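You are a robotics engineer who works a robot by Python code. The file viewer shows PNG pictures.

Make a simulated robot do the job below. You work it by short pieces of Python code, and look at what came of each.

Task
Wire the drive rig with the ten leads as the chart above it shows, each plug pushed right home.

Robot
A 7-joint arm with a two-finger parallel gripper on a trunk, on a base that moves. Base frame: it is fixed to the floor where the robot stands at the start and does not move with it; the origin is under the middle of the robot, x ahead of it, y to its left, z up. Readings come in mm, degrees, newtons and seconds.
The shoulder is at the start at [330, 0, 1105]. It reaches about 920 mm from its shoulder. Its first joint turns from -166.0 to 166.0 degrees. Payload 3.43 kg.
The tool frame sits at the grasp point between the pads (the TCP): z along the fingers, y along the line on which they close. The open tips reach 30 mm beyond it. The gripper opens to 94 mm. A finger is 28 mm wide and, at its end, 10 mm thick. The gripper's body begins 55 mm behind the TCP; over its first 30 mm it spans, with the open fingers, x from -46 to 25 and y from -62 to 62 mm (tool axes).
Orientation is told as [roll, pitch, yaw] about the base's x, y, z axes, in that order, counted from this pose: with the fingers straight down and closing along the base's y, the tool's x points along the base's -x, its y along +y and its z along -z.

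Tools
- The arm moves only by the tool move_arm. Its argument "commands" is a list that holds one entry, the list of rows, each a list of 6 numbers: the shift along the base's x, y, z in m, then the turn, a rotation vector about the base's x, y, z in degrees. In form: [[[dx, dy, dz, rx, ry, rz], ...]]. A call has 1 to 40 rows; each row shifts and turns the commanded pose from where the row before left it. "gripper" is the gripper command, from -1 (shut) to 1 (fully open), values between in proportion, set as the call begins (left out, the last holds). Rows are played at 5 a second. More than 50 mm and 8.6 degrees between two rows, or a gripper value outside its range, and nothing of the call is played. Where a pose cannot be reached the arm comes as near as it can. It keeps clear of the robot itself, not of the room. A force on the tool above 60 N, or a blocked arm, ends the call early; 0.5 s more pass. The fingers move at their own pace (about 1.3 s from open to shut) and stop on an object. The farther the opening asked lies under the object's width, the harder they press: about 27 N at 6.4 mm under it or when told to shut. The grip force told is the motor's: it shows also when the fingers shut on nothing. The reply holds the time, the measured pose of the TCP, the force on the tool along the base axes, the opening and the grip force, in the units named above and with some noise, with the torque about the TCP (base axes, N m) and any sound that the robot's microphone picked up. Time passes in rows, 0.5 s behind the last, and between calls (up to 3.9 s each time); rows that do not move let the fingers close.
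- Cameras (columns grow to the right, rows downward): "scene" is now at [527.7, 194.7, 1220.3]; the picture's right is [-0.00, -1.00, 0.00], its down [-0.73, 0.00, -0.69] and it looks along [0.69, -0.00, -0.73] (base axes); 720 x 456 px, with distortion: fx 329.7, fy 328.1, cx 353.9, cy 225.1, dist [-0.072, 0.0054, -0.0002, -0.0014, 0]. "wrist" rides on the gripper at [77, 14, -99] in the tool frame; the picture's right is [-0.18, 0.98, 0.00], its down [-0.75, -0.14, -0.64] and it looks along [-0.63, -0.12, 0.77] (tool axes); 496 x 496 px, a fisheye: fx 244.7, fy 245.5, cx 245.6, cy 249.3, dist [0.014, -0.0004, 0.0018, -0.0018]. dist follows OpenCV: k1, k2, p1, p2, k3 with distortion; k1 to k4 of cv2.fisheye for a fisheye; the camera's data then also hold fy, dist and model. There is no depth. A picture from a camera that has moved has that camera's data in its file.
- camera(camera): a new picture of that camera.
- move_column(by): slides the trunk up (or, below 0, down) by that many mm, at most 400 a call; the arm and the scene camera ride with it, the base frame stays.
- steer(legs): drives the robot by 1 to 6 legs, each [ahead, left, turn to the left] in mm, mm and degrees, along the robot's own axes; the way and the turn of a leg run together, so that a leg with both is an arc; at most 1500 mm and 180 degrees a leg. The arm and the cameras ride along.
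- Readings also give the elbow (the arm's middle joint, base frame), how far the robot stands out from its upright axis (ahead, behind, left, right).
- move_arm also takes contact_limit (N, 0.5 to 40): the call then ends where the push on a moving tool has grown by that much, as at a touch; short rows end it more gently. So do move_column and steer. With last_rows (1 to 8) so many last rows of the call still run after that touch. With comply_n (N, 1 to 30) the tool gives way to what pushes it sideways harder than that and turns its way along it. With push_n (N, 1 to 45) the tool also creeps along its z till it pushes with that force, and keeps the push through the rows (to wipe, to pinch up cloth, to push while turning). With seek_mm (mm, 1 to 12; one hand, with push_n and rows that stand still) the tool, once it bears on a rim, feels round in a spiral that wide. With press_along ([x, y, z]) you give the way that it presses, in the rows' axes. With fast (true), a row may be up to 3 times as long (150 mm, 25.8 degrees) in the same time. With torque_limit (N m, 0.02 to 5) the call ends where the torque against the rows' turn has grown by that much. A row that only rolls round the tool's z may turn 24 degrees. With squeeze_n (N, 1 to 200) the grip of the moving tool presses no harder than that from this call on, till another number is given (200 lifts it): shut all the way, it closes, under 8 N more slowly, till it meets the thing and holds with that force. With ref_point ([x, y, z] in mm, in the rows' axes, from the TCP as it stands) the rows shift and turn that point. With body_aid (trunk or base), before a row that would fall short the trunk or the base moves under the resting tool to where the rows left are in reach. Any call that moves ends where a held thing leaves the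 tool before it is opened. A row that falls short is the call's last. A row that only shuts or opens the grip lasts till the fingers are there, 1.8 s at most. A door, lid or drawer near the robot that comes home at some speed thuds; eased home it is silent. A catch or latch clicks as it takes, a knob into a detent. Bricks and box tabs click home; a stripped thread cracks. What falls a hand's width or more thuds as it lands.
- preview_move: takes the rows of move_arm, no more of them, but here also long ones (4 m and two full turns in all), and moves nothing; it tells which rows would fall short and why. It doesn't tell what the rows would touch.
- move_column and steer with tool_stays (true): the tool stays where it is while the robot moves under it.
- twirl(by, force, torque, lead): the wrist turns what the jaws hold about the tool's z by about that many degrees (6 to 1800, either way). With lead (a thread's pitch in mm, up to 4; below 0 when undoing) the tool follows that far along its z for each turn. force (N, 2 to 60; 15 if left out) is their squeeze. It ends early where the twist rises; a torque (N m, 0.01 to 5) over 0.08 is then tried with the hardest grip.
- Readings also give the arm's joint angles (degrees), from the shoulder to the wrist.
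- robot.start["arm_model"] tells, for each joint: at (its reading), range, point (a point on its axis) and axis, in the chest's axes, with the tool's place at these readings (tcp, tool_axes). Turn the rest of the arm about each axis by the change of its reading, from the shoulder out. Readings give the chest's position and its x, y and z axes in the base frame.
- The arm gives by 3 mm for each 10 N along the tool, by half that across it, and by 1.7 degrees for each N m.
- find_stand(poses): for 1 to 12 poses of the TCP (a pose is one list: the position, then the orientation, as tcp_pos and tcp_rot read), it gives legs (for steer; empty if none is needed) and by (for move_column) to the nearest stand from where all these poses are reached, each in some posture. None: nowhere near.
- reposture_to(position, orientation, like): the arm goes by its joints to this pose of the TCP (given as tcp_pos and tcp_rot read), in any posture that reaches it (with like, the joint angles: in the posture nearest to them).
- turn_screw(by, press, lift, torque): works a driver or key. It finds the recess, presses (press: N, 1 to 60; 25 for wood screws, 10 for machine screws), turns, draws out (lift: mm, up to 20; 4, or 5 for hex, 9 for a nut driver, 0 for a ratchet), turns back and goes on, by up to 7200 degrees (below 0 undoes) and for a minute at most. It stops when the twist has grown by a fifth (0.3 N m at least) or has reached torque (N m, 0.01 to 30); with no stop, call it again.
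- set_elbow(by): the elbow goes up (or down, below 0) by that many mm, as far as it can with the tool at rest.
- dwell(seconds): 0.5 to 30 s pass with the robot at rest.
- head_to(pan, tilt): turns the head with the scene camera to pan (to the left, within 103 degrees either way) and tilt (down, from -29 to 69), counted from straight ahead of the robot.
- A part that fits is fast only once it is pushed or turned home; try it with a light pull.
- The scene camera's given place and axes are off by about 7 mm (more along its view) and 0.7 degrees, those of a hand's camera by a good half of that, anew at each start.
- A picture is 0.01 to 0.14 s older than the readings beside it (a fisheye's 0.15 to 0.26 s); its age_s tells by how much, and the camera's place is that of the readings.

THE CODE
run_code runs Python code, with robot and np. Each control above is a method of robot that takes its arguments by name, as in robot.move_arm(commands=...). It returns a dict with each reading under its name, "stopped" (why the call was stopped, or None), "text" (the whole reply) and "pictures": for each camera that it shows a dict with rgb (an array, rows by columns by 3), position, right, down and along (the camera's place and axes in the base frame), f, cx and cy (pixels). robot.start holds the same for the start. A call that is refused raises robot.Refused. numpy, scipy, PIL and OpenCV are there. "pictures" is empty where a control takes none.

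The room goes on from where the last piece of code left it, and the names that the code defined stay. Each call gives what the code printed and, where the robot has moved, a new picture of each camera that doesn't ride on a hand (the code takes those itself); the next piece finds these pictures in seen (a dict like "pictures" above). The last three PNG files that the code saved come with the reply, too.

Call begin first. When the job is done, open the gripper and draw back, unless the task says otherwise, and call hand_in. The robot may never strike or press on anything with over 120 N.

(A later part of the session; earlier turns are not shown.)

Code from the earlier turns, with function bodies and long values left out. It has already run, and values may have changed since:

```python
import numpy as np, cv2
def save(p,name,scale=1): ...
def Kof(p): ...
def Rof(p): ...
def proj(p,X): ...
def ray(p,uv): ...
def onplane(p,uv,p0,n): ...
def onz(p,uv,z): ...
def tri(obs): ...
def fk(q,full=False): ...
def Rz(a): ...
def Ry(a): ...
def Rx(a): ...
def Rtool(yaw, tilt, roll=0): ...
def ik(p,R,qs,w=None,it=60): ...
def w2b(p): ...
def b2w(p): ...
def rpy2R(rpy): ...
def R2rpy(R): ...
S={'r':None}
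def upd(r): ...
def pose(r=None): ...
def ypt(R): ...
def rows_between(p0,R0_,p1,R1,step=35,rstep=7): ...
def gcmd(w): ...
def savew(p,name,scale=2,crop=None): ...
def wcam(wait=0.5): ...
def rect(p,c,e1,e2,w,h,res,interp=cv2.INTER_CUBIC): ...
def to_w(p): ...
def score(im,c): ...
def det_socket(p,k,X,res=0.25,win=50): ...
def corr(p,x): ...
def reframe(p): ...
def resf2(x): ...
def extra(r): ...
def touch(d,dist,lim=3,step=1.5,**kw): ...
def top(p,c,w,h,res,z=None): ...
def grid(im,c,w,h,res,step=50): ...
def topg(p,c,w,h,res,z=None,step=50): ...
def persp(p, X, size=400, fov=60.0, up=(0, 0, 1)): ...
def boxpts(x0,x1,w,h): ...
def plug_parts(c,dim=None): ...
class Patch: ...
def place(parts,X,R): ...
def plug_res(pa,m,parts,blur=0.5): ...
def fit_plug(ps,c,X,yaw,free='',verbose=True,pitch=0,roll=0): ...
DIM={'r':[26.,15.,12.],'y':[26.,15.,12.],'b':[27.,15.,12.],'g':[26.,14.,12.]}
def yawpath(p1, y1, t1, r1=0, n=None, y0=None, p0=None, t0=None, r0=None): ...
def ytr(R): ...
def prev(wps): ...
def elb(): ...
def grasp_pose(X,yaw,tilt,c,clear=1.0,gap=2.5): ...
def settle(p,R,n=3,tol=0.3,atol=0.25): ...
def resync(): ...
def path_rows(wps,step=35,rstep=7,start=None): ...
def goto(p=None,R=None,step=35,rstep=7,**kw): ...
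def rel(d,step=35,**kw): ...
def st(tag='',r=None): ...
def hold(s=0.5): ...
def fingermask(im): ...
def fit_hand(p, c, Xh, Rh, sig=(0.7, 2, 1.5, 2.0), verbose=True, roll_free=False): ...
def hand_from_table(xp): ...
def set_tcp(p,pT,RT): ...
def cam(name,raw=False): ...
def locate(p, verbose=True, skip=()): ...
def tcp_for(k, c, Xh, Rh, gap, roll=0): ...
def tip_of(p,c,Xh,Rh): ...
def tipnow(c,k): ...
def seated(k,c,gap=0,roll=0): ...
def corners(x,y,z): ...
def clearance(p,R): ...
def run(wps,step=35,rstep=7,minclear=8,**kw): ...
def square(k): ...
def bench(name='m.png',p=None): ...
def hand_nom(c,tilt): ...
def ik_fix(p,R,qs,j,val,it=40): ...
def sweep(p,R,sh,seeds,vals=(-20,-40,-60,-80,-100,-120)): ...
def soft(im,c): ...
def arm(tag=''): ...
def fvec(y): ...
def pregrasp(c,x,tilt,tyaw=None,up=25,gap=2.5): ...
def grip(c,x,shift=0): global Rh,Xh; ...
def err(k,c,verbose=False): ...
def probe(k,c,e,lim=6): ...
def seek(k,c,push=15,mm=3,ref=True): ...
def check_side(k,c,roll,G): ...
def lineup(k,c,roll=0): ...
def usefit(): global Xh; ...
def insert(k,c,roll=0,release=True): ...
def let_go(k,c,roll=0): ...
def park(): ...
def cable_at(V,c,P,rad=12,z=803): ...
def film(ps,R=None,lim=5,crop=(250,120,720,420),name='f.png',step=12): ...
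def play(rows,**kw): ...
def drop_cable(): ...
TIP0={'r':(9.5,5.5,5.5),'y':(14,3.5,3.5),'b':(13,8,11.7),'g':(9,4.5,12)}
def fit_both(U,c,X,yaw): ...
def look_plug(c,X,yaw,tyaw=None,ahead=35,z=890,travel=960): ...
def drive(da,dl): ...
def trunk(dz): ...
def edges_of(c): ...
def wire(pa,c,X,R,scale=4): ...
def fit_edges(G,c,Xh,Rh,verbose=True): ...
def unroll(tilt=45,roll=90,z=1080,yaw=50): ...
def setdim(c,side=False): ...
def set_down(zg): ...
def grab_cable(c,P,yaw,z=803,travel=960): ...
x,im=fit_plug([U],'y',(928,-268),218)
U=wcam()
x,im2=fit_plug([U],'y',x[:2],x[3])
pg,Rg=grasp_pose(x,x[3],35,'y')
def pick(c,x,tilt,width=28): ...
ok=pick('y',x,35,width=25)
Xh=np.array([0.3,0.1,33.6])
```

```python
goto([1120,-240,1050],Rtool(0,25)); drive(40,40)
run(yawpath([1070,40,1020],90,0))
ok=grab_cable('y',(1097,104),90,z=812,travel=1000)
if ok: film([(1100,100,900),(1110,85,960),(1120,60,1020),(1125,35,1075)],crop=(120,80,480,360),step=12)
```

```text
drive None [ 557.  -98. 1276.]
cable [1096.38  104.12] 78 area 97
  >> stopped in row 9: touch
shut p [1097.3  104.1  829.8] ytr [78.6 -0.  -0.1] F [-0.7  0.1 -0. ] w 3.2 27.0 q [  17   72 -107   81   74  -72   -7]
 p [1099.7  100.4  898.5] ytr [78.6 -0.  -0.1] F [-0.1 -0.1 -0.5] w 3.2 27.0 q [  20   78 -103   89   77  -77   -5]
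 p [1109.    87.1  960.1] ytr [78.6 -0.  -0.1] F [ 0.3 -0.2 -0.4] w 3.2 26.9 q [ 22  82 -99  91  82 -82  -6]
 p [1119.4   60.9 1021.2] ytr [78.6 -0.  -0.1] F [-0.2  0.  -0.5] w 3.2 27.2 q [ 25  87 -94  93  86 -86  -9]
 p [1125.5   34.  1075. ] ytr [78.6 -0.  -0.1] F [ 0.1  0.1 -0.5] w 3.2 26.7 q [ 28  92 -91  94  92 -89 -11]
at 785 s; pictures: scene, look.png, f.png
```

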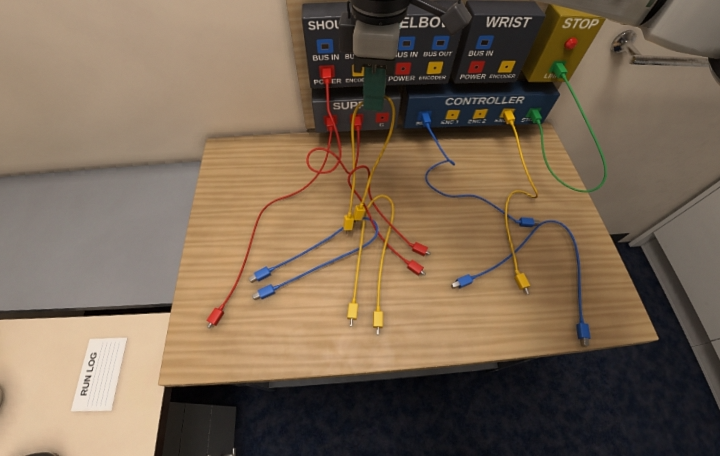

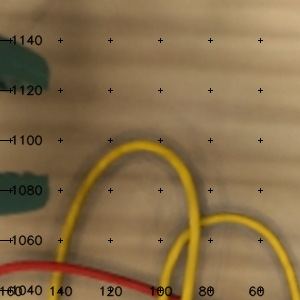

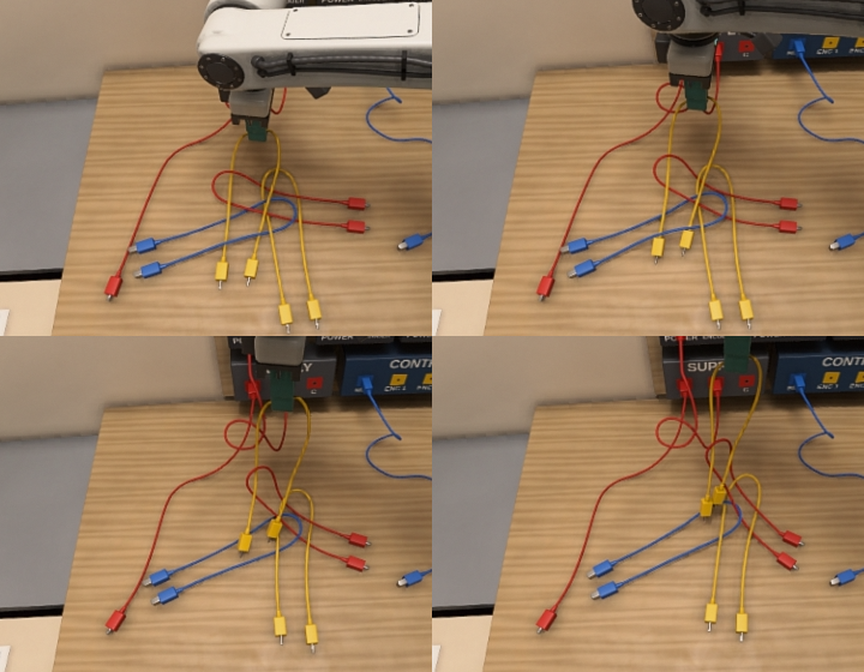

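```python
film([(1115,40,1105),(1105,45,1135),(1095,50,1165),(1090,50,1195)],crop=(200,60,480,340),step=8)
```

```text
p [1116.3   41.2 1105.8] ytr [78.6 -0.  -0.1] F [-0.4 -0.2 -0.7] w 3.2 27.0 q [ 28  94 -88  96  94 -91  -9]
 p [1104.2   44.8 1134.9] ytr [78.6 -0.  -0.1] F [-0.2  0.1 -0.7] w 3.2 26.5 q [ 28  97 -86  98  97 -93  -8]
 p [1095.7   48.8 1163.2] ytr [78.6 -0.  -0.1] F [-0.2 -0.2 -0.6] w 3.2 26.8 q [ 28  99 -84  98 100 -95  -6]
 p [1088.8   48.2 1195.7] ytr [78.6 -0.  -0.1] F [ 0.1  0.1 -0.4] w 3.2 27.0 q [ 28 101 -81  98 102 -97  -6]
at 794 s; pictures: scene, f.png
```

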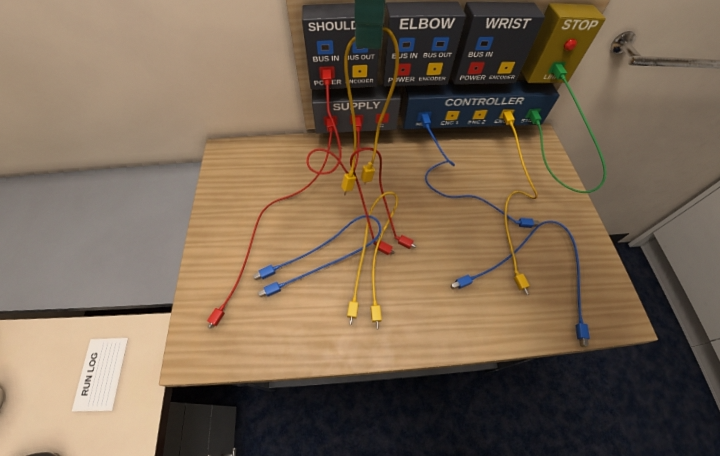

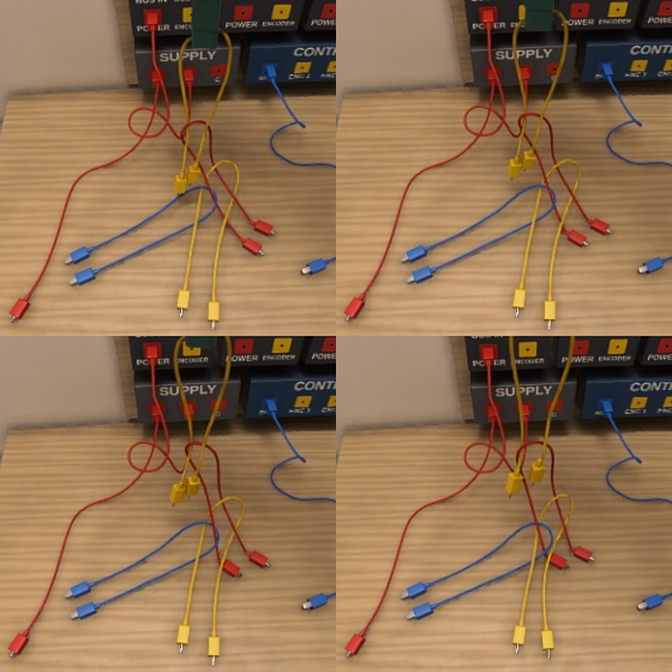

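```python
hold(2); A1=cam('scene'); W=cam('wrist')
save(np.hstack([persp(A1,[1085,70,920],520,260),persp(W,[1085,70,900],520,300,up=(1,0,0))]),'a.png')
```

```text
at 797 s; pictures: scene, a.png
```

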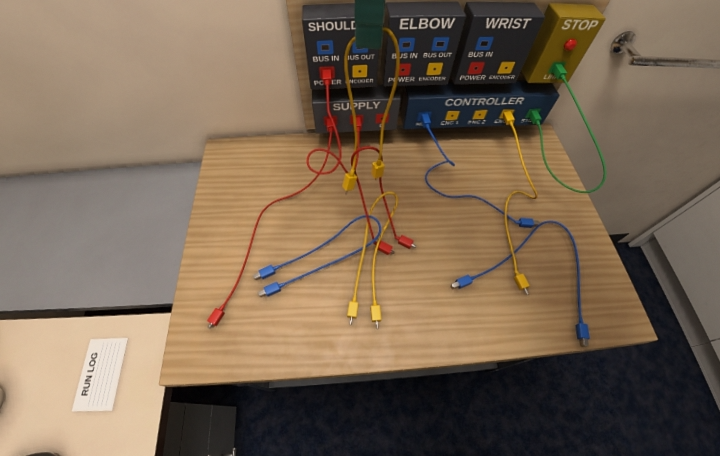

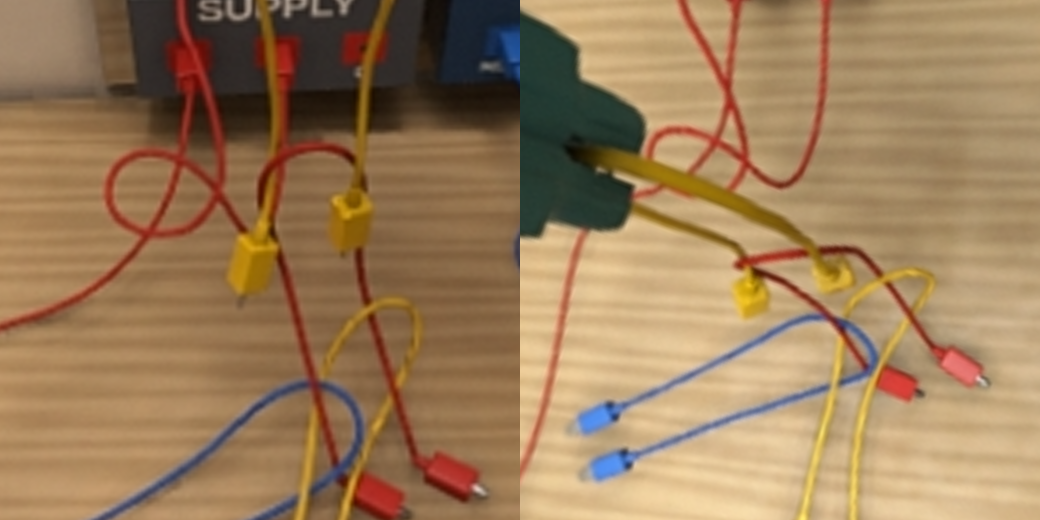

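```python
film([(1055,35,1200),(1035,30,1225),(1030,30,1250),(1025,30,1270)],crop=(200,20,480,340),step=8)
```

```text
p [1054.8   35.3 1200.9] ytr [78.6 -0.  -0.1] F [ 0.  -0.  -0.2] w 3.4 27.1 q [ 33 102 -79 107 105 -97  -2]
 p [1034.5   28.3 1225.7] ytr [78.6 -0.  -0.1] F [-0.1 -0.1 -0.7] w 3.4 26.8 q [ 35 104 -76 110 108 -98   0]
 p [1030.4   30.1 1252.1] ytr [78.6 -0.  -0.1] F [ 0.3 -0.1 -0.4] w 3.4 26.5 q [  35  106  -74  109  111 -100    0]
 p [1024.5   31.3 1270.3] ytr [78.6 -0.  -0.1] F [-0.1 -0.1 -0.4] w 3.4 27.7 q [  35  108  -72  108  113 -101    1]
at 806 s; pictures: scene, f.png
```

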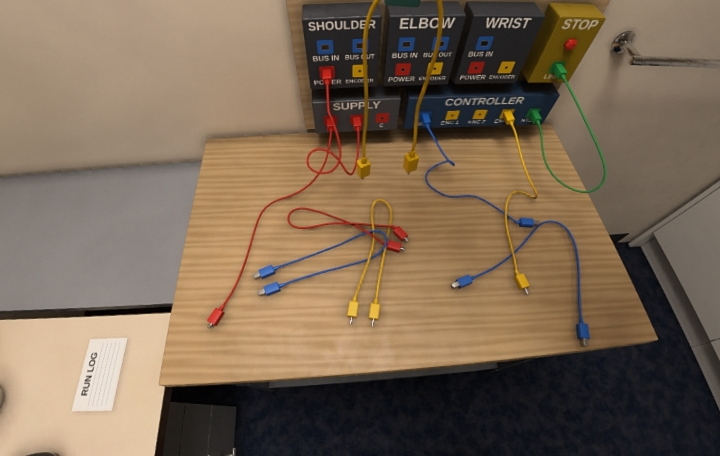

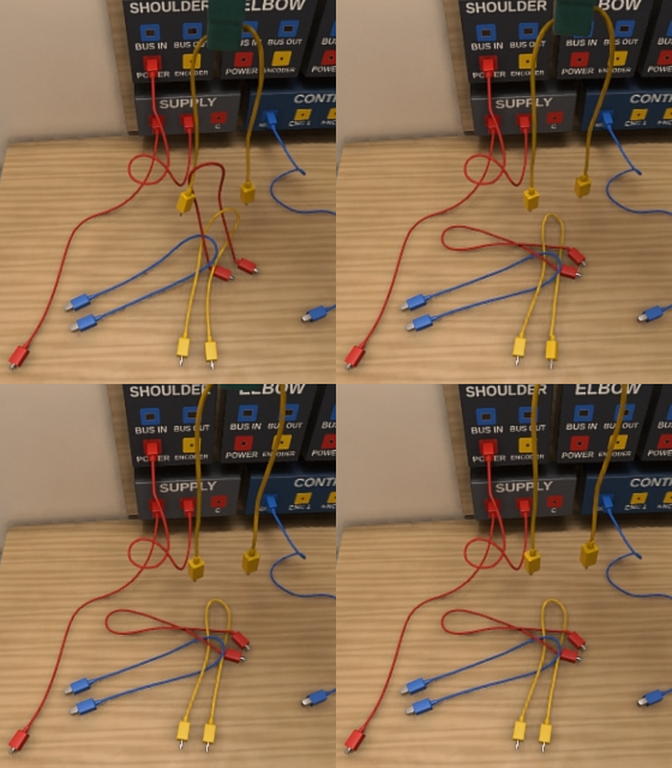

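```python
goto([1100,-20,1230],Rtool(90,0),step=12); goto([1188,-50,1135],step=8); hold(2)
fr=[]
for p in [(1165,-50,1095),(1100,-52,1050),(1000,-55,950),(905,-58,838)]:
    goto(p,step=6); hold(); fr.append(cam('scene')['rgb'][60:360,280:600]); st()
save(np.vstack([np.hstack(fr[:2]),np.hstack(fr[2:])]),'f.png',1.2)
```

```text
p [1166.   -48.8 1094.1] ytr [89.8  0.1  0.2] F [ 0.1  0.1 -0.5] w 3.4 27.1 q [ 33  93 -89  86  93 -91 -35]
 p [1099.5  -51.5 1050.6] ytr [89.8  0.1  0.2] F [ 0.  -0.1  0. ] w 3.4 27.0 q [ 41  88 -93 104  88 -88 -25]
 p [1000.5  -53.   949. ] ytr [89.8  0.1  0.2] F [-0.2  0.   0.2] w 3.4 27.2 q [  50   80 -105  122   74  -83  -14]
 p [904.  -58.2 835.4] ytr [89.8  0.1  0.2] F [-0.1 -0.3  0.4] w 3.4 26.5 q [  57   70 -125  128   52  -78   -6]
at 832 s; pictures: scene, f.png
```

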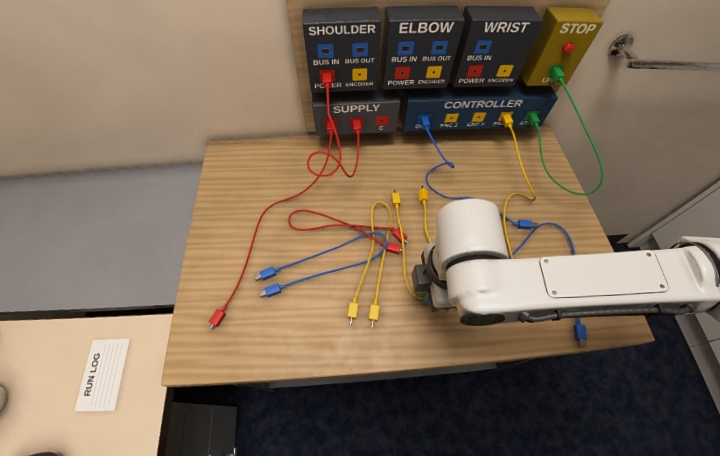

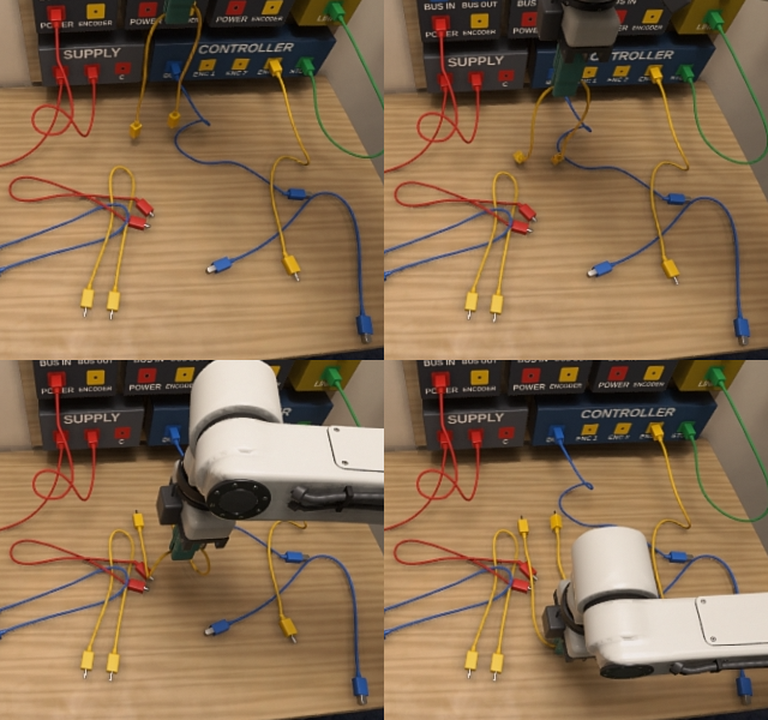

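```python
drop_cable(); rel([0,0,70],step=15); A1=cam('scene')
Ps=onz(A1,[(423,193),(397,197)],807); print(Ps)
run(yawpath([1100,-60,950],0,10))
x=look_plug('y',Ps[0],0,ahead=30); print(S['side'])
```

```text
[[1133.68  -87.87  807.  ]
 [1127.09  -30.37  807.  ]]
flat [1124.6  -86.8  806.6  -11.1] 0.139 side [1123.5  -86.4  808.1  -10.4] 0.304
False
at 844 s; pictures: scene, rel.png, look.png
```

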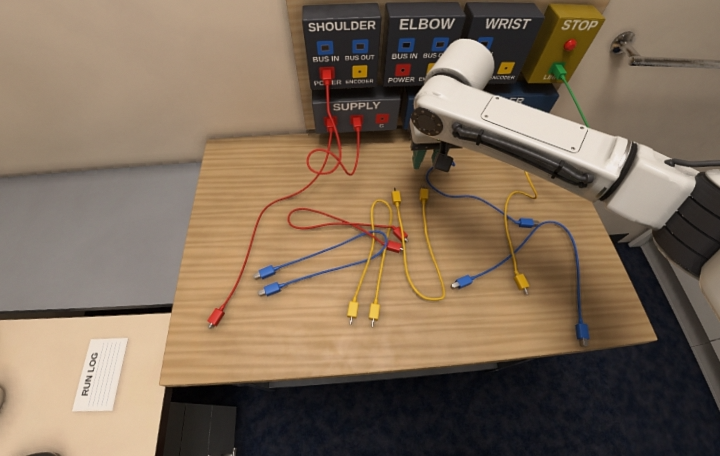

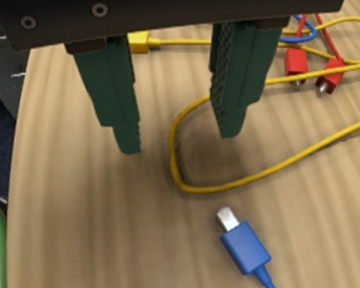

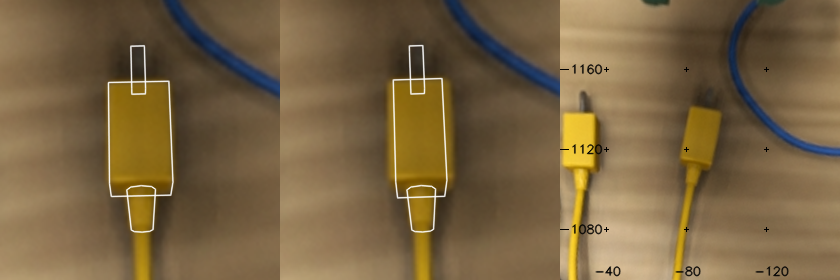

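```python
def usefit():
    global Xh
    a,b=S['fits']; Xh=0.5*Xh+0.35*a+0.15*b; Xh[1]=0.15; print('Xh',Xh)
ok=pick('y',x,35,width=26); print(ok)
if ok:
    goto([1100,-90,960],step=20); run(yawpath([1160,-220,980],0,35),step=25)
    insert('ENC2','y')
```

```text
pre p [1106.7  -82.8  859.6] ytr [-10.9  35.1   0.2] F [-0.2  0.6 -0.2] w 26.1 0.0 q [  54   54 -110  106   16  -75   79]
 elbow [ 763. -311. 1050.] fore end [942. -39. 992.] wrist [ 991.  -60. 1028.] chest [ 557.  -99. 1276.]
clear [150.  50.]
y [1125.4  -86.1  806.6  -12.6    0.     0.    26.    15.    12. ] rms 0.194
side shift 0.8
  >> stopped in row 10: touch
touch p [1106.4  -82.5  833.7] ytr [-10.9  35.    0.2] F [-1.7 -0.1  1.8] w 26.1 0.5 q [  54   52 -111  102   14  -72   79]
shut p [1106.9  -83.   833.3] ytr [-10.8  35.2   0.2] F [-0.4 -0.4  0.1] w 14.7 27.4 q [  54   52 -111  102   13  -72   79]
from table [ 0.57  0.2  32.01]
hand fit d(along,side,up,pitch) [ 0.4 -0.6 -1.3  0.2] rms 0.182 Xh [ 1.  -0.4 33.3]
hand fit d(along,side,up,pitch) [ 0.7 -0.5 -0.8 -0.3] rms 0.157 Xh [ 0.4 -0.3 33.1]
Xh [ 0.71  0.15 32.61]
True
at 22 p [1207.9 -220.2  911.1] ytr [-0.3 35.1 -0.2] F [-0.6  0.1 -0.6] w 14.7 26.5 q [ 57  65 -99  90  39 -56  48]
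 elbow [ 776. -351. 1113.] fore end [1050. -176. 1053.] wrist [1090. -220. 1080.] chest [ 555.  -99. 1277.]
locate ['ELin', 'ELpow', 'C', 'ENC1'] d [ 0.38 -0.45 -0.1   0.03  0.03 -0.03] rms px 0.01
  tip err [-22.9   2.7  -2.5] axis yaw,pitch [-0.3 -0. ] F [-0.4  0.2 -0.3]
  tip err [-10.7  -0.8   0.6] axis yaw,pitch [-0.3 -0.1] F [-0.1  0.4 -0.3]
  tip err [-7.6 -1.   0.1] axis yaw,pitch [-0.3 -0.1] F [ 0.2  0.2 -0.4]
  tip err [-6.5 -0.1  0.7] axis yaw,pitch [-0.3 -0.1] F [-0.   0.4 -0.3]
  tip err [-6.3 -0.  -0.9] axis yaw,pitch [-0.3 -0.1] F [ 0.2  0.1 -0.4]
  >> stopped in row 10: touch
  tip err [-0.6  0.4  0.1] axis yaw,pitch [-0.3  0. ] F [-0.9  0.3  1.3]
  >> the tool went since the first touch: [9.2, 2.3, 0.8] | heard: snap | stopped in row 5: it sank and bears again, or is held from two sides; the commanded pose is now the measured one
  tip err [12.1  0.7  0.3] axis yaw,pitch [-0.2 -1. ] F [-1.5 -0.   1.1]
RESULT ENC2 snap True depth 12.1 width 14.7
at 876 s; pictures: scene, pre.png, hand.png, chk.png
```

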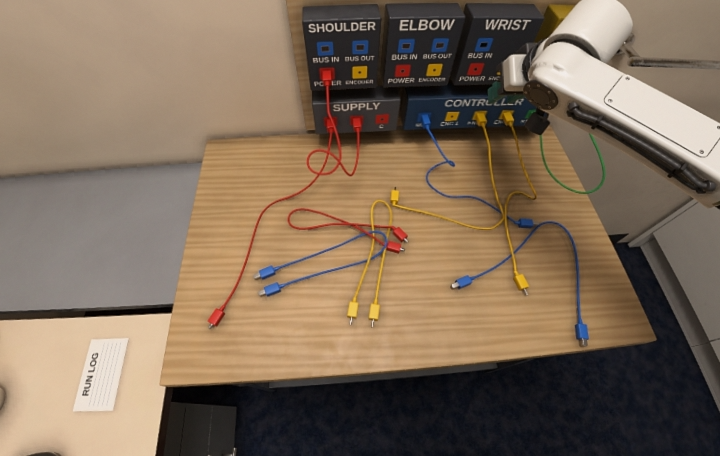

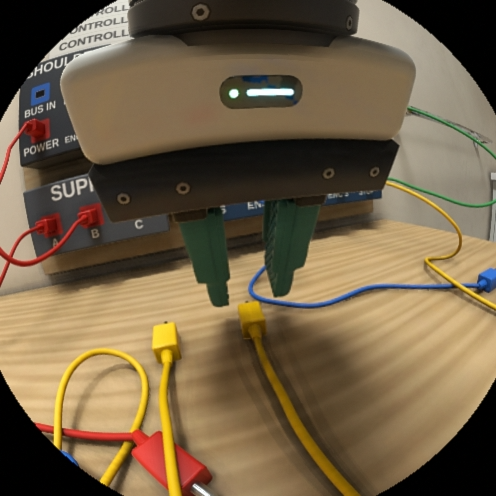

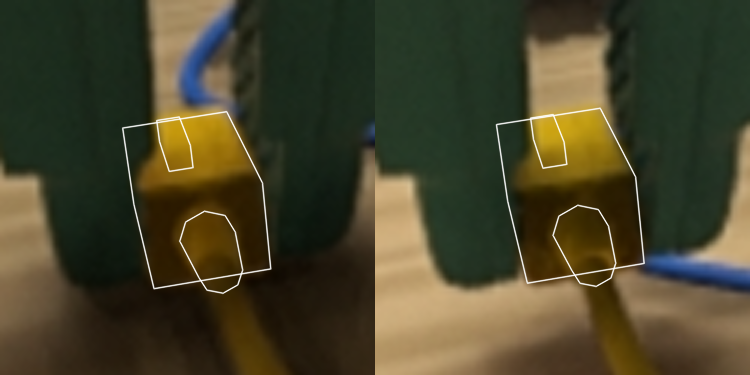

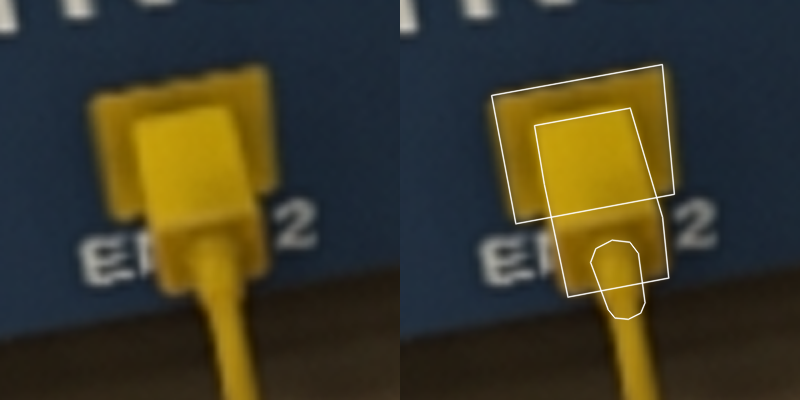

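```python
_save=save; BUF={}
def save(p,name,scale=1):
    if name in ('look.png','pre.png','hand.png','chk.png','rel.png'): BUF[name]=p['rgb'] if isinstance(p,dict) else p
    else: _save(p,name,scale)
def show(h=260):
    rows=[[],[]]
    for i,ks in enumerate((('look.png','pre.png','rel.png'),('hand.png','chk.png'))):
        for k in ks:
            if k in BUF:
                a=BUF[k]
                if k=='pre.png': a=a[200:440,110:400]
                rows[i].append(cv2.resize(np.ascontiguousarray(a),(int(a.shape[1]*h/a.shape[0]),h),interpolation=cv2.INTER_AREA))
    rows=[np.hstack(r) for r in rows if r]
    if rows:
        w=max(r.shape[1] for r in rows); _save(np.vstack([np.pad(r,((0,0),(0,w-r.shape[1]),(0,0))) for r in rows]),'show.png')
    BUF.clear()
def back_off(z=1050):
    p=S['cmd'][0]; goto([min(p[0],1130),p[1],max(p[2],z)],Rtool(0,30))
back_off()
x=look_plug('y',(1120,-29),0,ahead=30); print(S['side'])
ok=pick('y',x,35,width=26); print(ok)
show()
```

```text
flat [1126.9  -23.8  806.6  -10. ] 0.166 side [1126.   -23.5  808.1   -8. ] 0.337
False
pre p [1111.   -21.7  859.4] ytr [-9.9 35.3  0.3] F [0.8 0.2 0. ] w 25.9 0.0 q [  44   58 -111  104   18  -76   88]
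 elbow [ 806. -281. 1068.] fore end [941.  10. 990.] wrist [ 993.   -1. 1028.] chest [ 556.  -99. 1276.]
clear [149.  50.]
y [1125.9  -23.8  806.6  -11.3    0.     0.    26.    15.    12. ] rms 0.22
side shift -0.2
  >> stopped in row 10: touch
touch p [1108.9  -21.4  832.8] ytr [-10.   35.3   0.2] F [ 0.1 -0.3  1.5] w 25.9 0.5 q [  44   56 -112  100   15  -74   88]
shut p [1109.6  -19.8  833.9] ytr [-10.1  35.2  -0.3] F [0.1 0.2 0.2] w 14.8 26.9 q [  44   56 -112  100   15  -74   88]
from table [ 1.2   0.2  32.81]
hand fit d(along,side,up,pitch) [-1.7 -0.6 -0.7  1.7] rms 0.317 Xh [ 3.  -0.4 32.4]
hand fit d(along,side,up,pitch) [ 0.5 -0.6 -0.3  0. ] rms 0.226 Xh [ 1.  -0.4 33.3]
Xh [ 1.79  0.15 32.74]
True
at 891 s; pictures: scene, show.png
```

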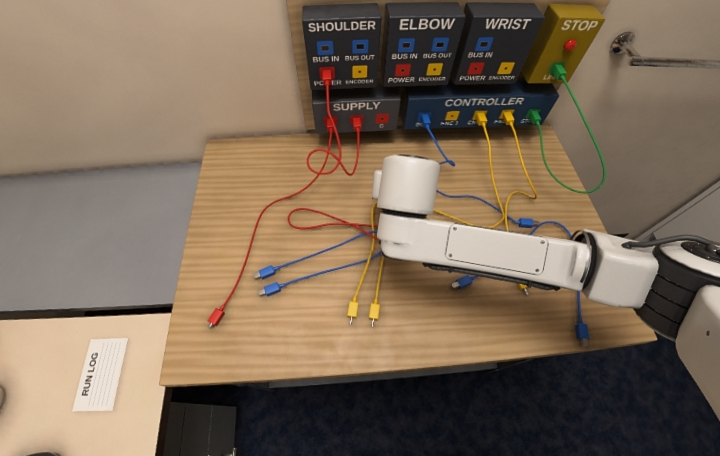

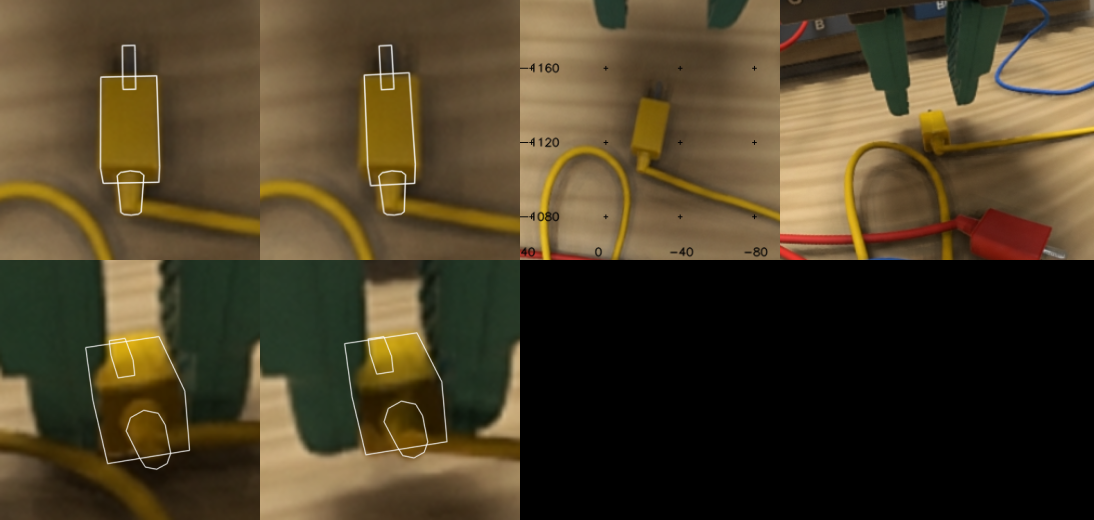

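```python
Xh=np.array([1.1,0.15,33.0])
goto([1100,-50,980],step=20); run(yawpath([1160,-235,1045],0,35),step=25)
insert('WRenc','y'); show(); back_off(1120); park(); M=bench()
```

```text
at 22 p [1208.2 -238.9 1029.9] ytr [-0.4 35.1 -0.5] F [-0.5 -0.4  0.6] w 14.8 27.0 q [ 59  76 -93  98  50 -64  48]
 elbow [ 781. -382. 1185.] fore end [1052. -193. 1169.] wrist [1091. -236. 1197.] chest [ 556.  -99. 1276.]
locate ['ELin', 'ELout', 'ELpow', 'ELenc', 'WRpow', 'ENC1'] d [ 0.56  0.33 -0.95 -0.03 -0.   -0.02] rms px 0.03
  tip err [-22.9   0.2  -1.2] axis yaw,pitch [-0.4 -0.1] F [ 0.1  0.2 -0.2]
  tip err [-10.4   0.7   0.1] axis yaw,pitch [ 0.1 -0.2] F [-0.3  0.2 -0.2]
  tip err [-6.3 -0.3  0. ] axis yaw,pitch [ 0.1 -0.2] F [-0.   0.2 -0.2]
  tip err [2.7 0.6 0.4] axis yaw,pitch [ 0.  -0.4] F [-3.4  0.3  0.2]
  >> the tool went since the first touch: [4.7, 1.3, -0.4] | heard: snap | stopped in row 5: it sank and bears again, or is held from two sides; the commanded pose is now the measured one
  tip err [10.9  0.6  0.4] axis yaw,pitch [-0.2 -0. ] F [-0.5 -0.1  0.8]
RESULT WRenc snap True depth 10.9 width 14.8
at 920 s; pictures: scene, show.png, m.png
```

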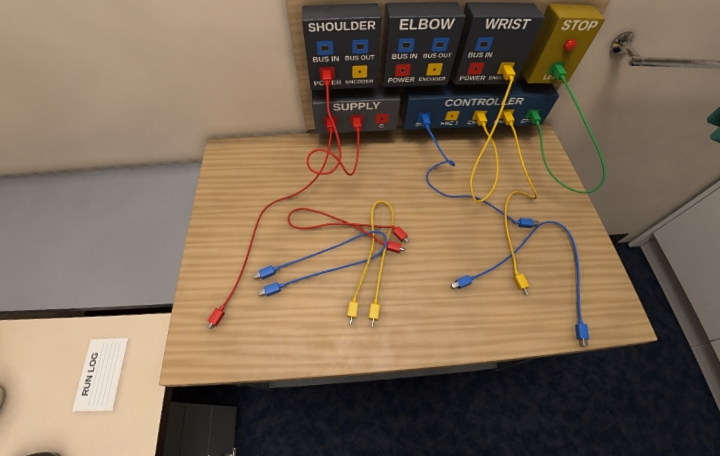

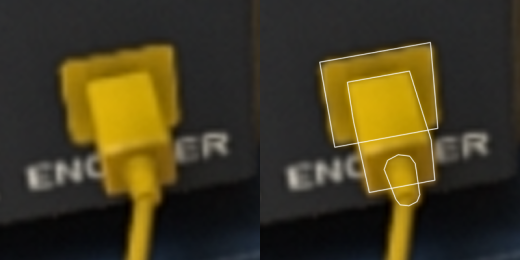

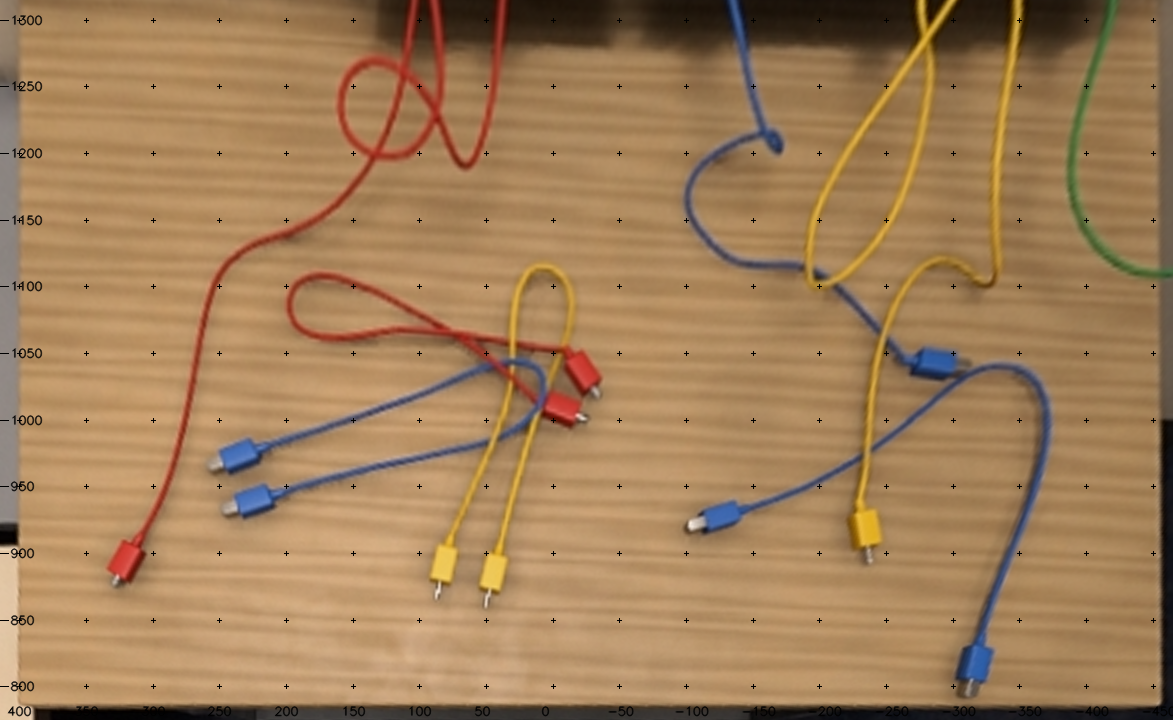

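```python
run(yawpath([1060,0,1060],10,0)); drive(0,50)
ok=grab_cable('r',(1085,197),0,z=808,travel=1000)
if ok: film([(1080,205,890),(1075,215,950),(1070,215,1010),(1065,200,1070)],crop=(170,80,500,360),step=12)
BUF.clear()
```

```text
drive None [ 556.  -49. 1286.]
cable [1085.    197.56] 7 area 86
  >> stopped in row 7: touch
shut p [1085.4  199.9  831.3] ytr [7.6 0.1 0. ] F [ 0.1 -0.6 -0.3] w 3.1 26.9 q [  12   69 -102   79   71  -74   66]
 p [1081.8  205.7  890.3] ytr [7.6 0.1 0. ] F [ 0.5  0.2 -0.1] w 3.1 27.3 q [ 14  73 -99  86  74 -80  69]
 p [1074.5  215.4  951.5] ytr [7.6 0.1 0. ] F [0.1 0.  0.2] w 3.1 27.0 q [ 14  78 -96  91  77 -85  72]
 p [1070.1  213.3 1008.4] ytr [7.6 0.1 0. ] F [ 0.1 -0.6  0. ] w 3.1 26.8 q [ 15  82 -92  95  82 -89  74]
 p [1065.2  200.7 1068.3] ytr [7.6 0.1 0. ] F [-0.1 -0.2 -0.7] w 3.1 26.8 q [ 17  87 -87  99  87 -94  75]
at 949 s; pictures: scene, f.png
```

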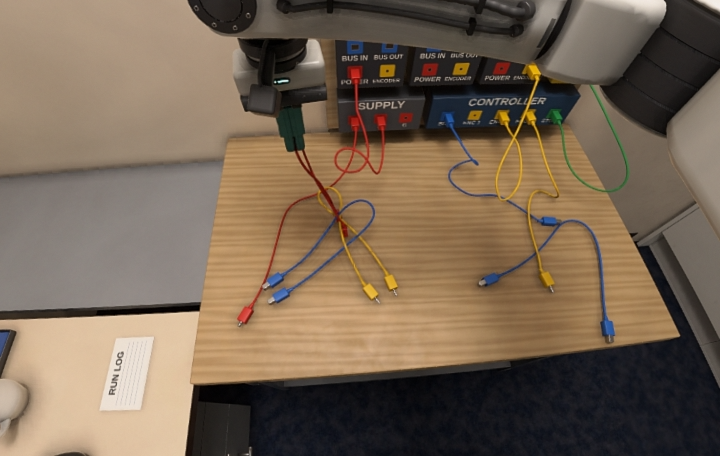

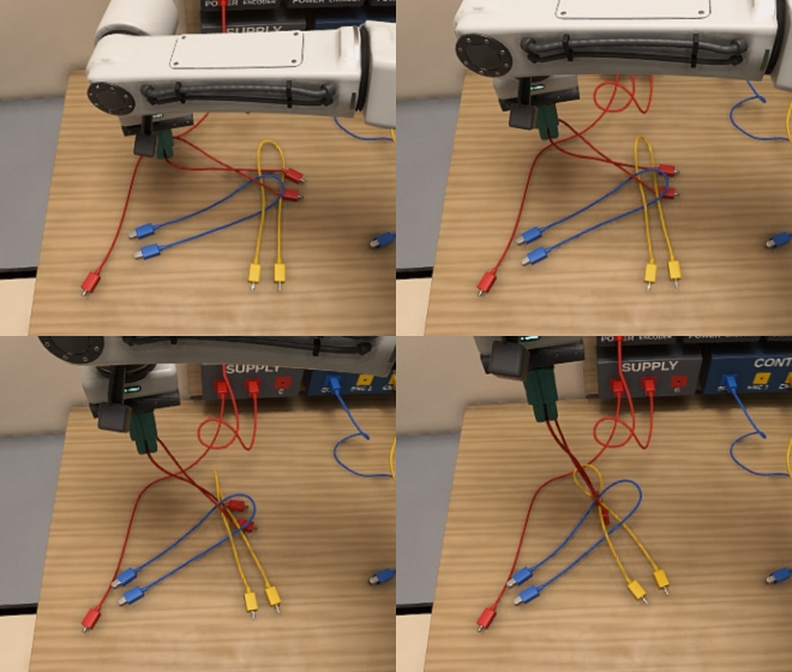

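```python
goto([1060,150,1095],step=8,contact_limit=5); hold(2); st()
A1=cam('scene'); W=cam('wrist')
save(np.hstack([persp(A1,[1040,120,860],520,240),persp(W,[1040,120,860],520,240,up=(1,0,0))]),'a.png')
```

```text
p [1059.   149.6 1095.9] ytr [7.6 0.1 0. ] F [ 0.1 -0.  -0.3] w 3.1 26.6 q [ 25  87 -85 105  88 -96  74]
at 954 s; pictures: scene, a.png
```

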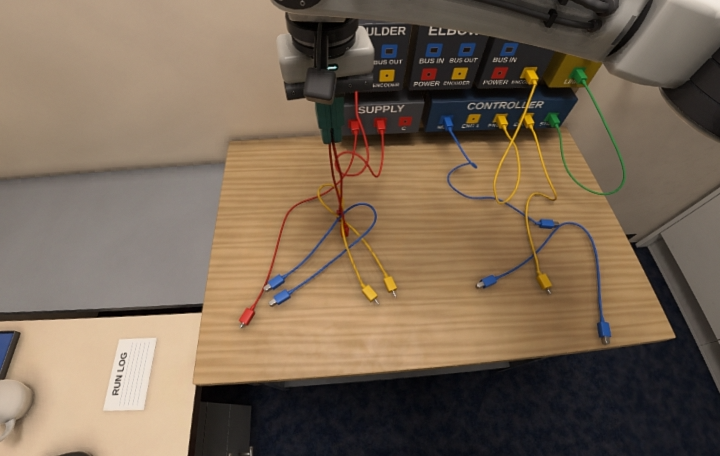

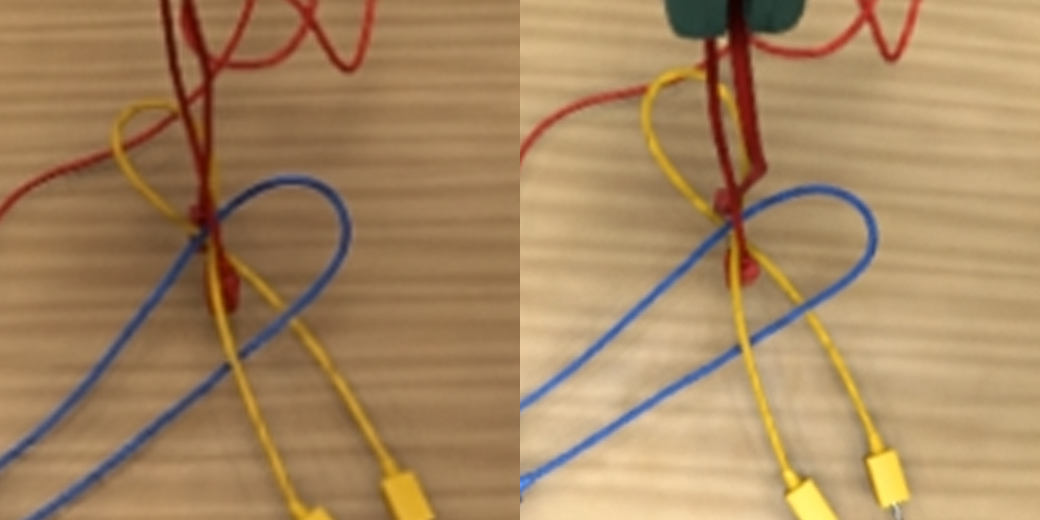

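```python
def shake(v,n=3):
    v=np.array(v,float); rows=[]
    for i in range(n): rows+=[list(w2b(s*v)/1000)+[0,0,0] for s in (1,-1,-1,1)]
    play(rows)
fr=[]
for dz,v in ((15,(0,18,0)),(15,(18,0,0)),(15,(0,18,0)),(15,(18,0,0))):
    rel([0,0,dz],step=8); shake(v,2); hold(1.5); fr.append(cam('scene')['rgb'][100:340,220:460])
save(np.vstack([np.hstack(fr[:2]),np.hstack(fr[2:])]),'f.png',1.6); st()
```

```text
p [1058.8  149.6 1155.5] ytr [7.6 0.1 0. ] F [ 0.1 -0.  -0.6] w 3.1 27.1 q [  24   87  -78  105   90 -103   74]
at 971 s; pictures: scene, f.png
```

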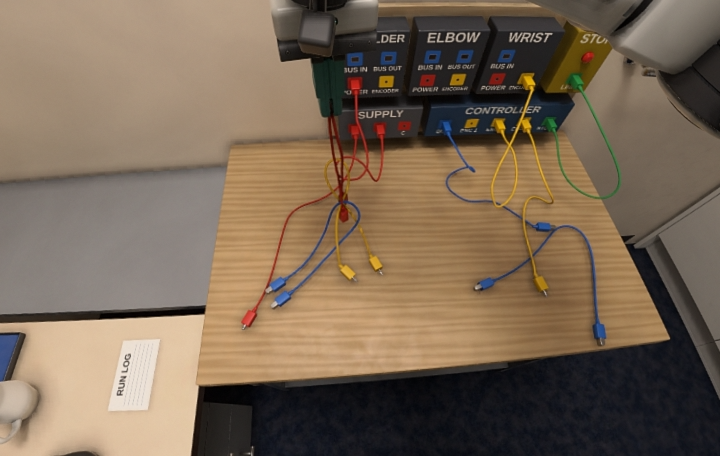

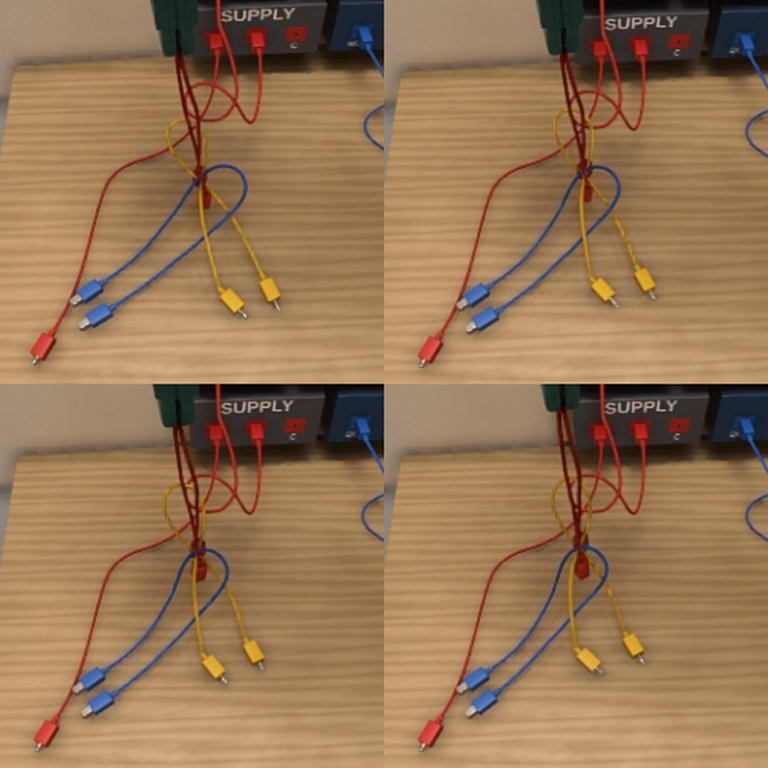

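```python
goto([1060,90,1120],step=8); goto([1060,70,1060],step=6); hold(1)
goto([1065,130,980],step=6); goto([1075,225,838],step=6); hold()
drop_cable(); rel([0,0,90],step=12)
goto([1085,90,940],Rtool(0,0)); goto([1090,85,900]); V=wcam(); BUF.clear()
save(topg(V,(1030,85),230,180,0.25,z=812,step=25),'a.png')
```

```text
at 996 s; pictures: scene, a.png
```

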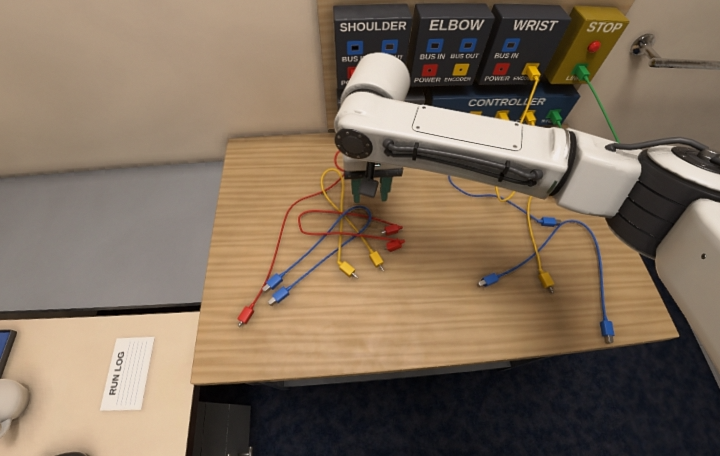

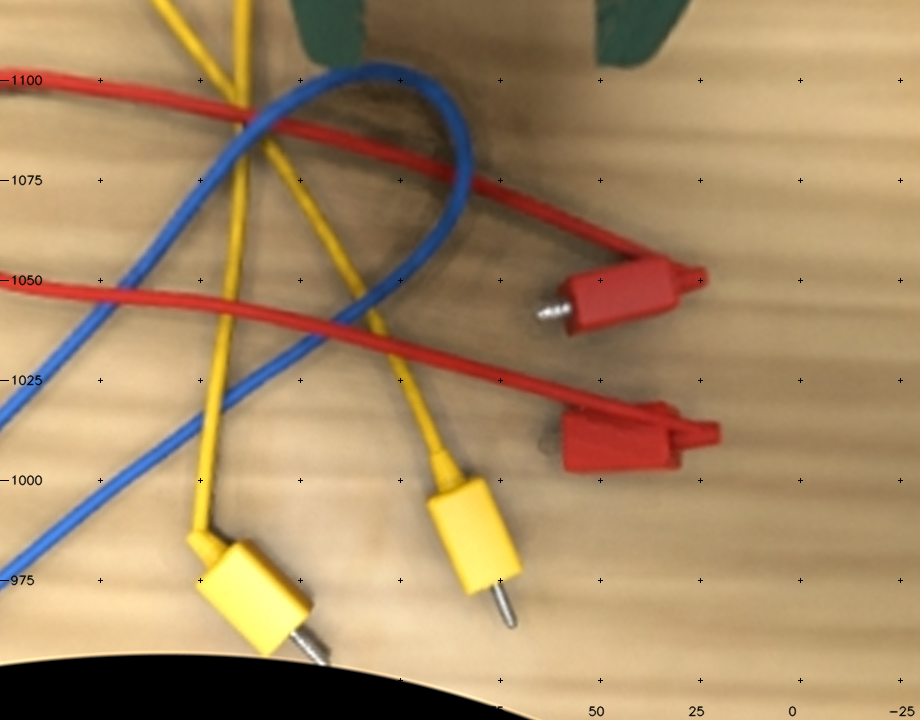

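```python
setdim('r'); x,im=fit_plug([V],'r',(1046,44),107)
def relocate_grip(x,high=5,fwd=3,width=23):
    P=np.array(x[:2])+fvec(x[3])[:2]*fwd
    run(yawpath([P[0],P[1],920],x[3],0),gripper=gcmd(width)); goto([P[0],P[1],862]); 
    G=wcam(); BUF['pre.png']=G['rgb'][::-1,::-1]
    r=goto([P[0],P[1],831.3+high],step=4,contact_limit=4); st('down')
    if r['stopped']: return False
    play([[0]*6]*2,gripper=-1); hold(); st('shut'); return True
ok=relocate_grip(x)
if ok:
    rel([5,0,12],step=5)
    film([(1085,35,860)],R=Rtool(80,0),name='f0.png',crop=(260,120,500,320))
    film([(1130,10,865)],R=Rtool(30,0),name='f0.png',crop=(260,120,500,320))
    goto([1165,-20,855],Rtool(0,0),step=10); hold(); BUF['rel.png']=cam('wrist')['rgb'][::-1,::-1][200:,60:440]
import os; os.remove('f0.png'); show(300)
```

```text
r [1047.6   44.1  806.6  104.     0.     0.    26.    15.    12. ] rms 0.247
down p [1045.7   47.6  835.3] ytr [103.7  -0.1  -0.2] F [ 0.9 -0.5  0.2] w 23.1 0.1 q [  37   72 -112  101   66  -73  -31]
shut p [1045.6   46.2  836. ] ytr [103.7  -0.1  -0.2] F [-0.6  0.   1.4] w 12.8 27.3 q [  37   72 -112  101   66  -73  -31]
 p [1086.6   34.5  858.6] ytr [79.9  0.1  0.3] F [ 0.1 -0.4  0. ] w 12.8 27.0 q [  36   72 -106   95   70  -77  -14]
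 p [1129.7    8.5  864.7] ytr [30.1 -0.1  0.3] F [-0.5  0.1 -0.4] w 12.8 26.8 q [ 34  70 -99  85  71 -80  26]
at 1014 s; pictures: scene, show.png
```

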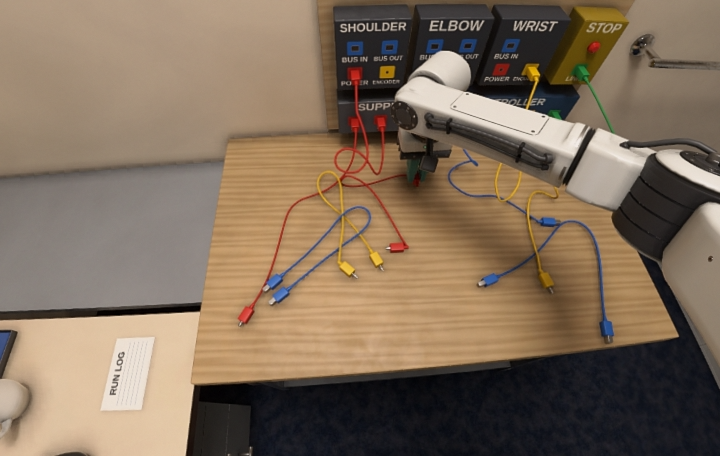

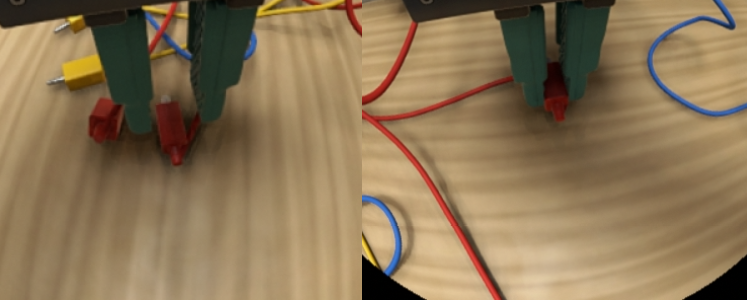

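```python
goto([1130,10,930],Rtool(0,0),step=12); hold(1.5); W=cam('wrist')
goto([1120,20,940],Rtool(70,0),step=12); hold(1.5); W2=cam('wrist'); A1=cam('scene')
save(np.hstack([persp(W,[1130,10,895],400,110),persp(W2,[1120,20,905],400,110),persp(A1,[1120,30,890],400,200)]),'a.png')
```

```text
at 1021 s; pictures: scene, a.png
```

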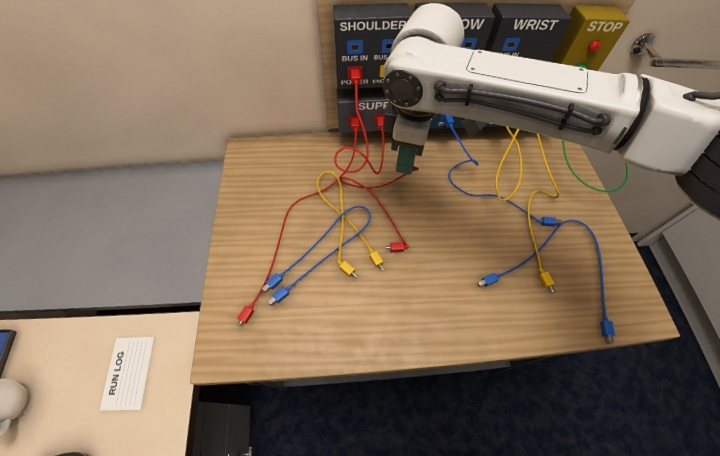

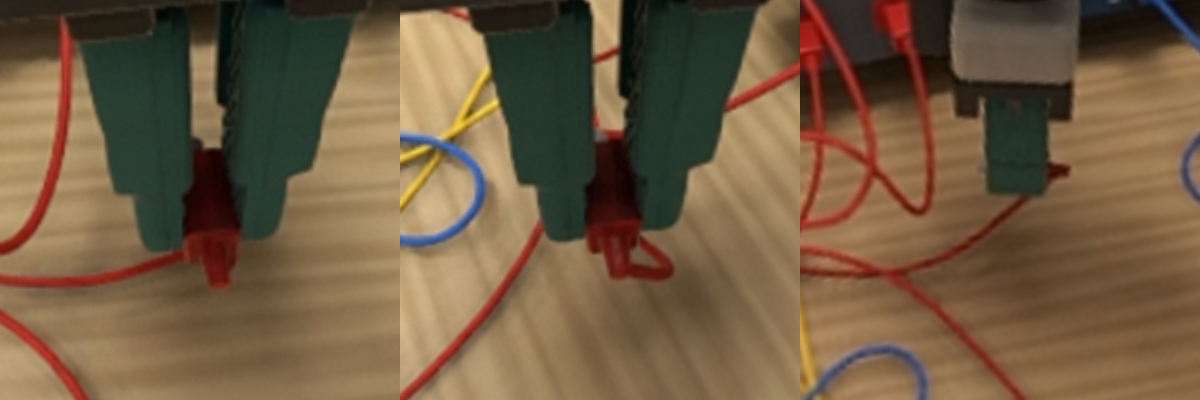

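```python
goto([1090,10,900],Rtool(-10,0),step=12); goto([1110,0,862],step=8); goto([1165,-25,843],step=6); set_down(836)
rel([0,0,30]); x=look_plug('r',(1162,-25),-10,ahead=28); print(S['side']); show(300)
```

```text
>> stopped in row 5: touch
down p [1164.7  -23.9  840.4] ytr [-9.9 -0.3  0.1] F [-0.5  1.2  1.8] w 12.8 26.5 q [ 30  66 -94  71  68 -79  54]
flat [1159.6  -30.8  806.6   45.7] 0.306 side [1158.4  -29.9  808.1   48. ] 0.33
False
at 1035 s; pictures: scene, show.png
```

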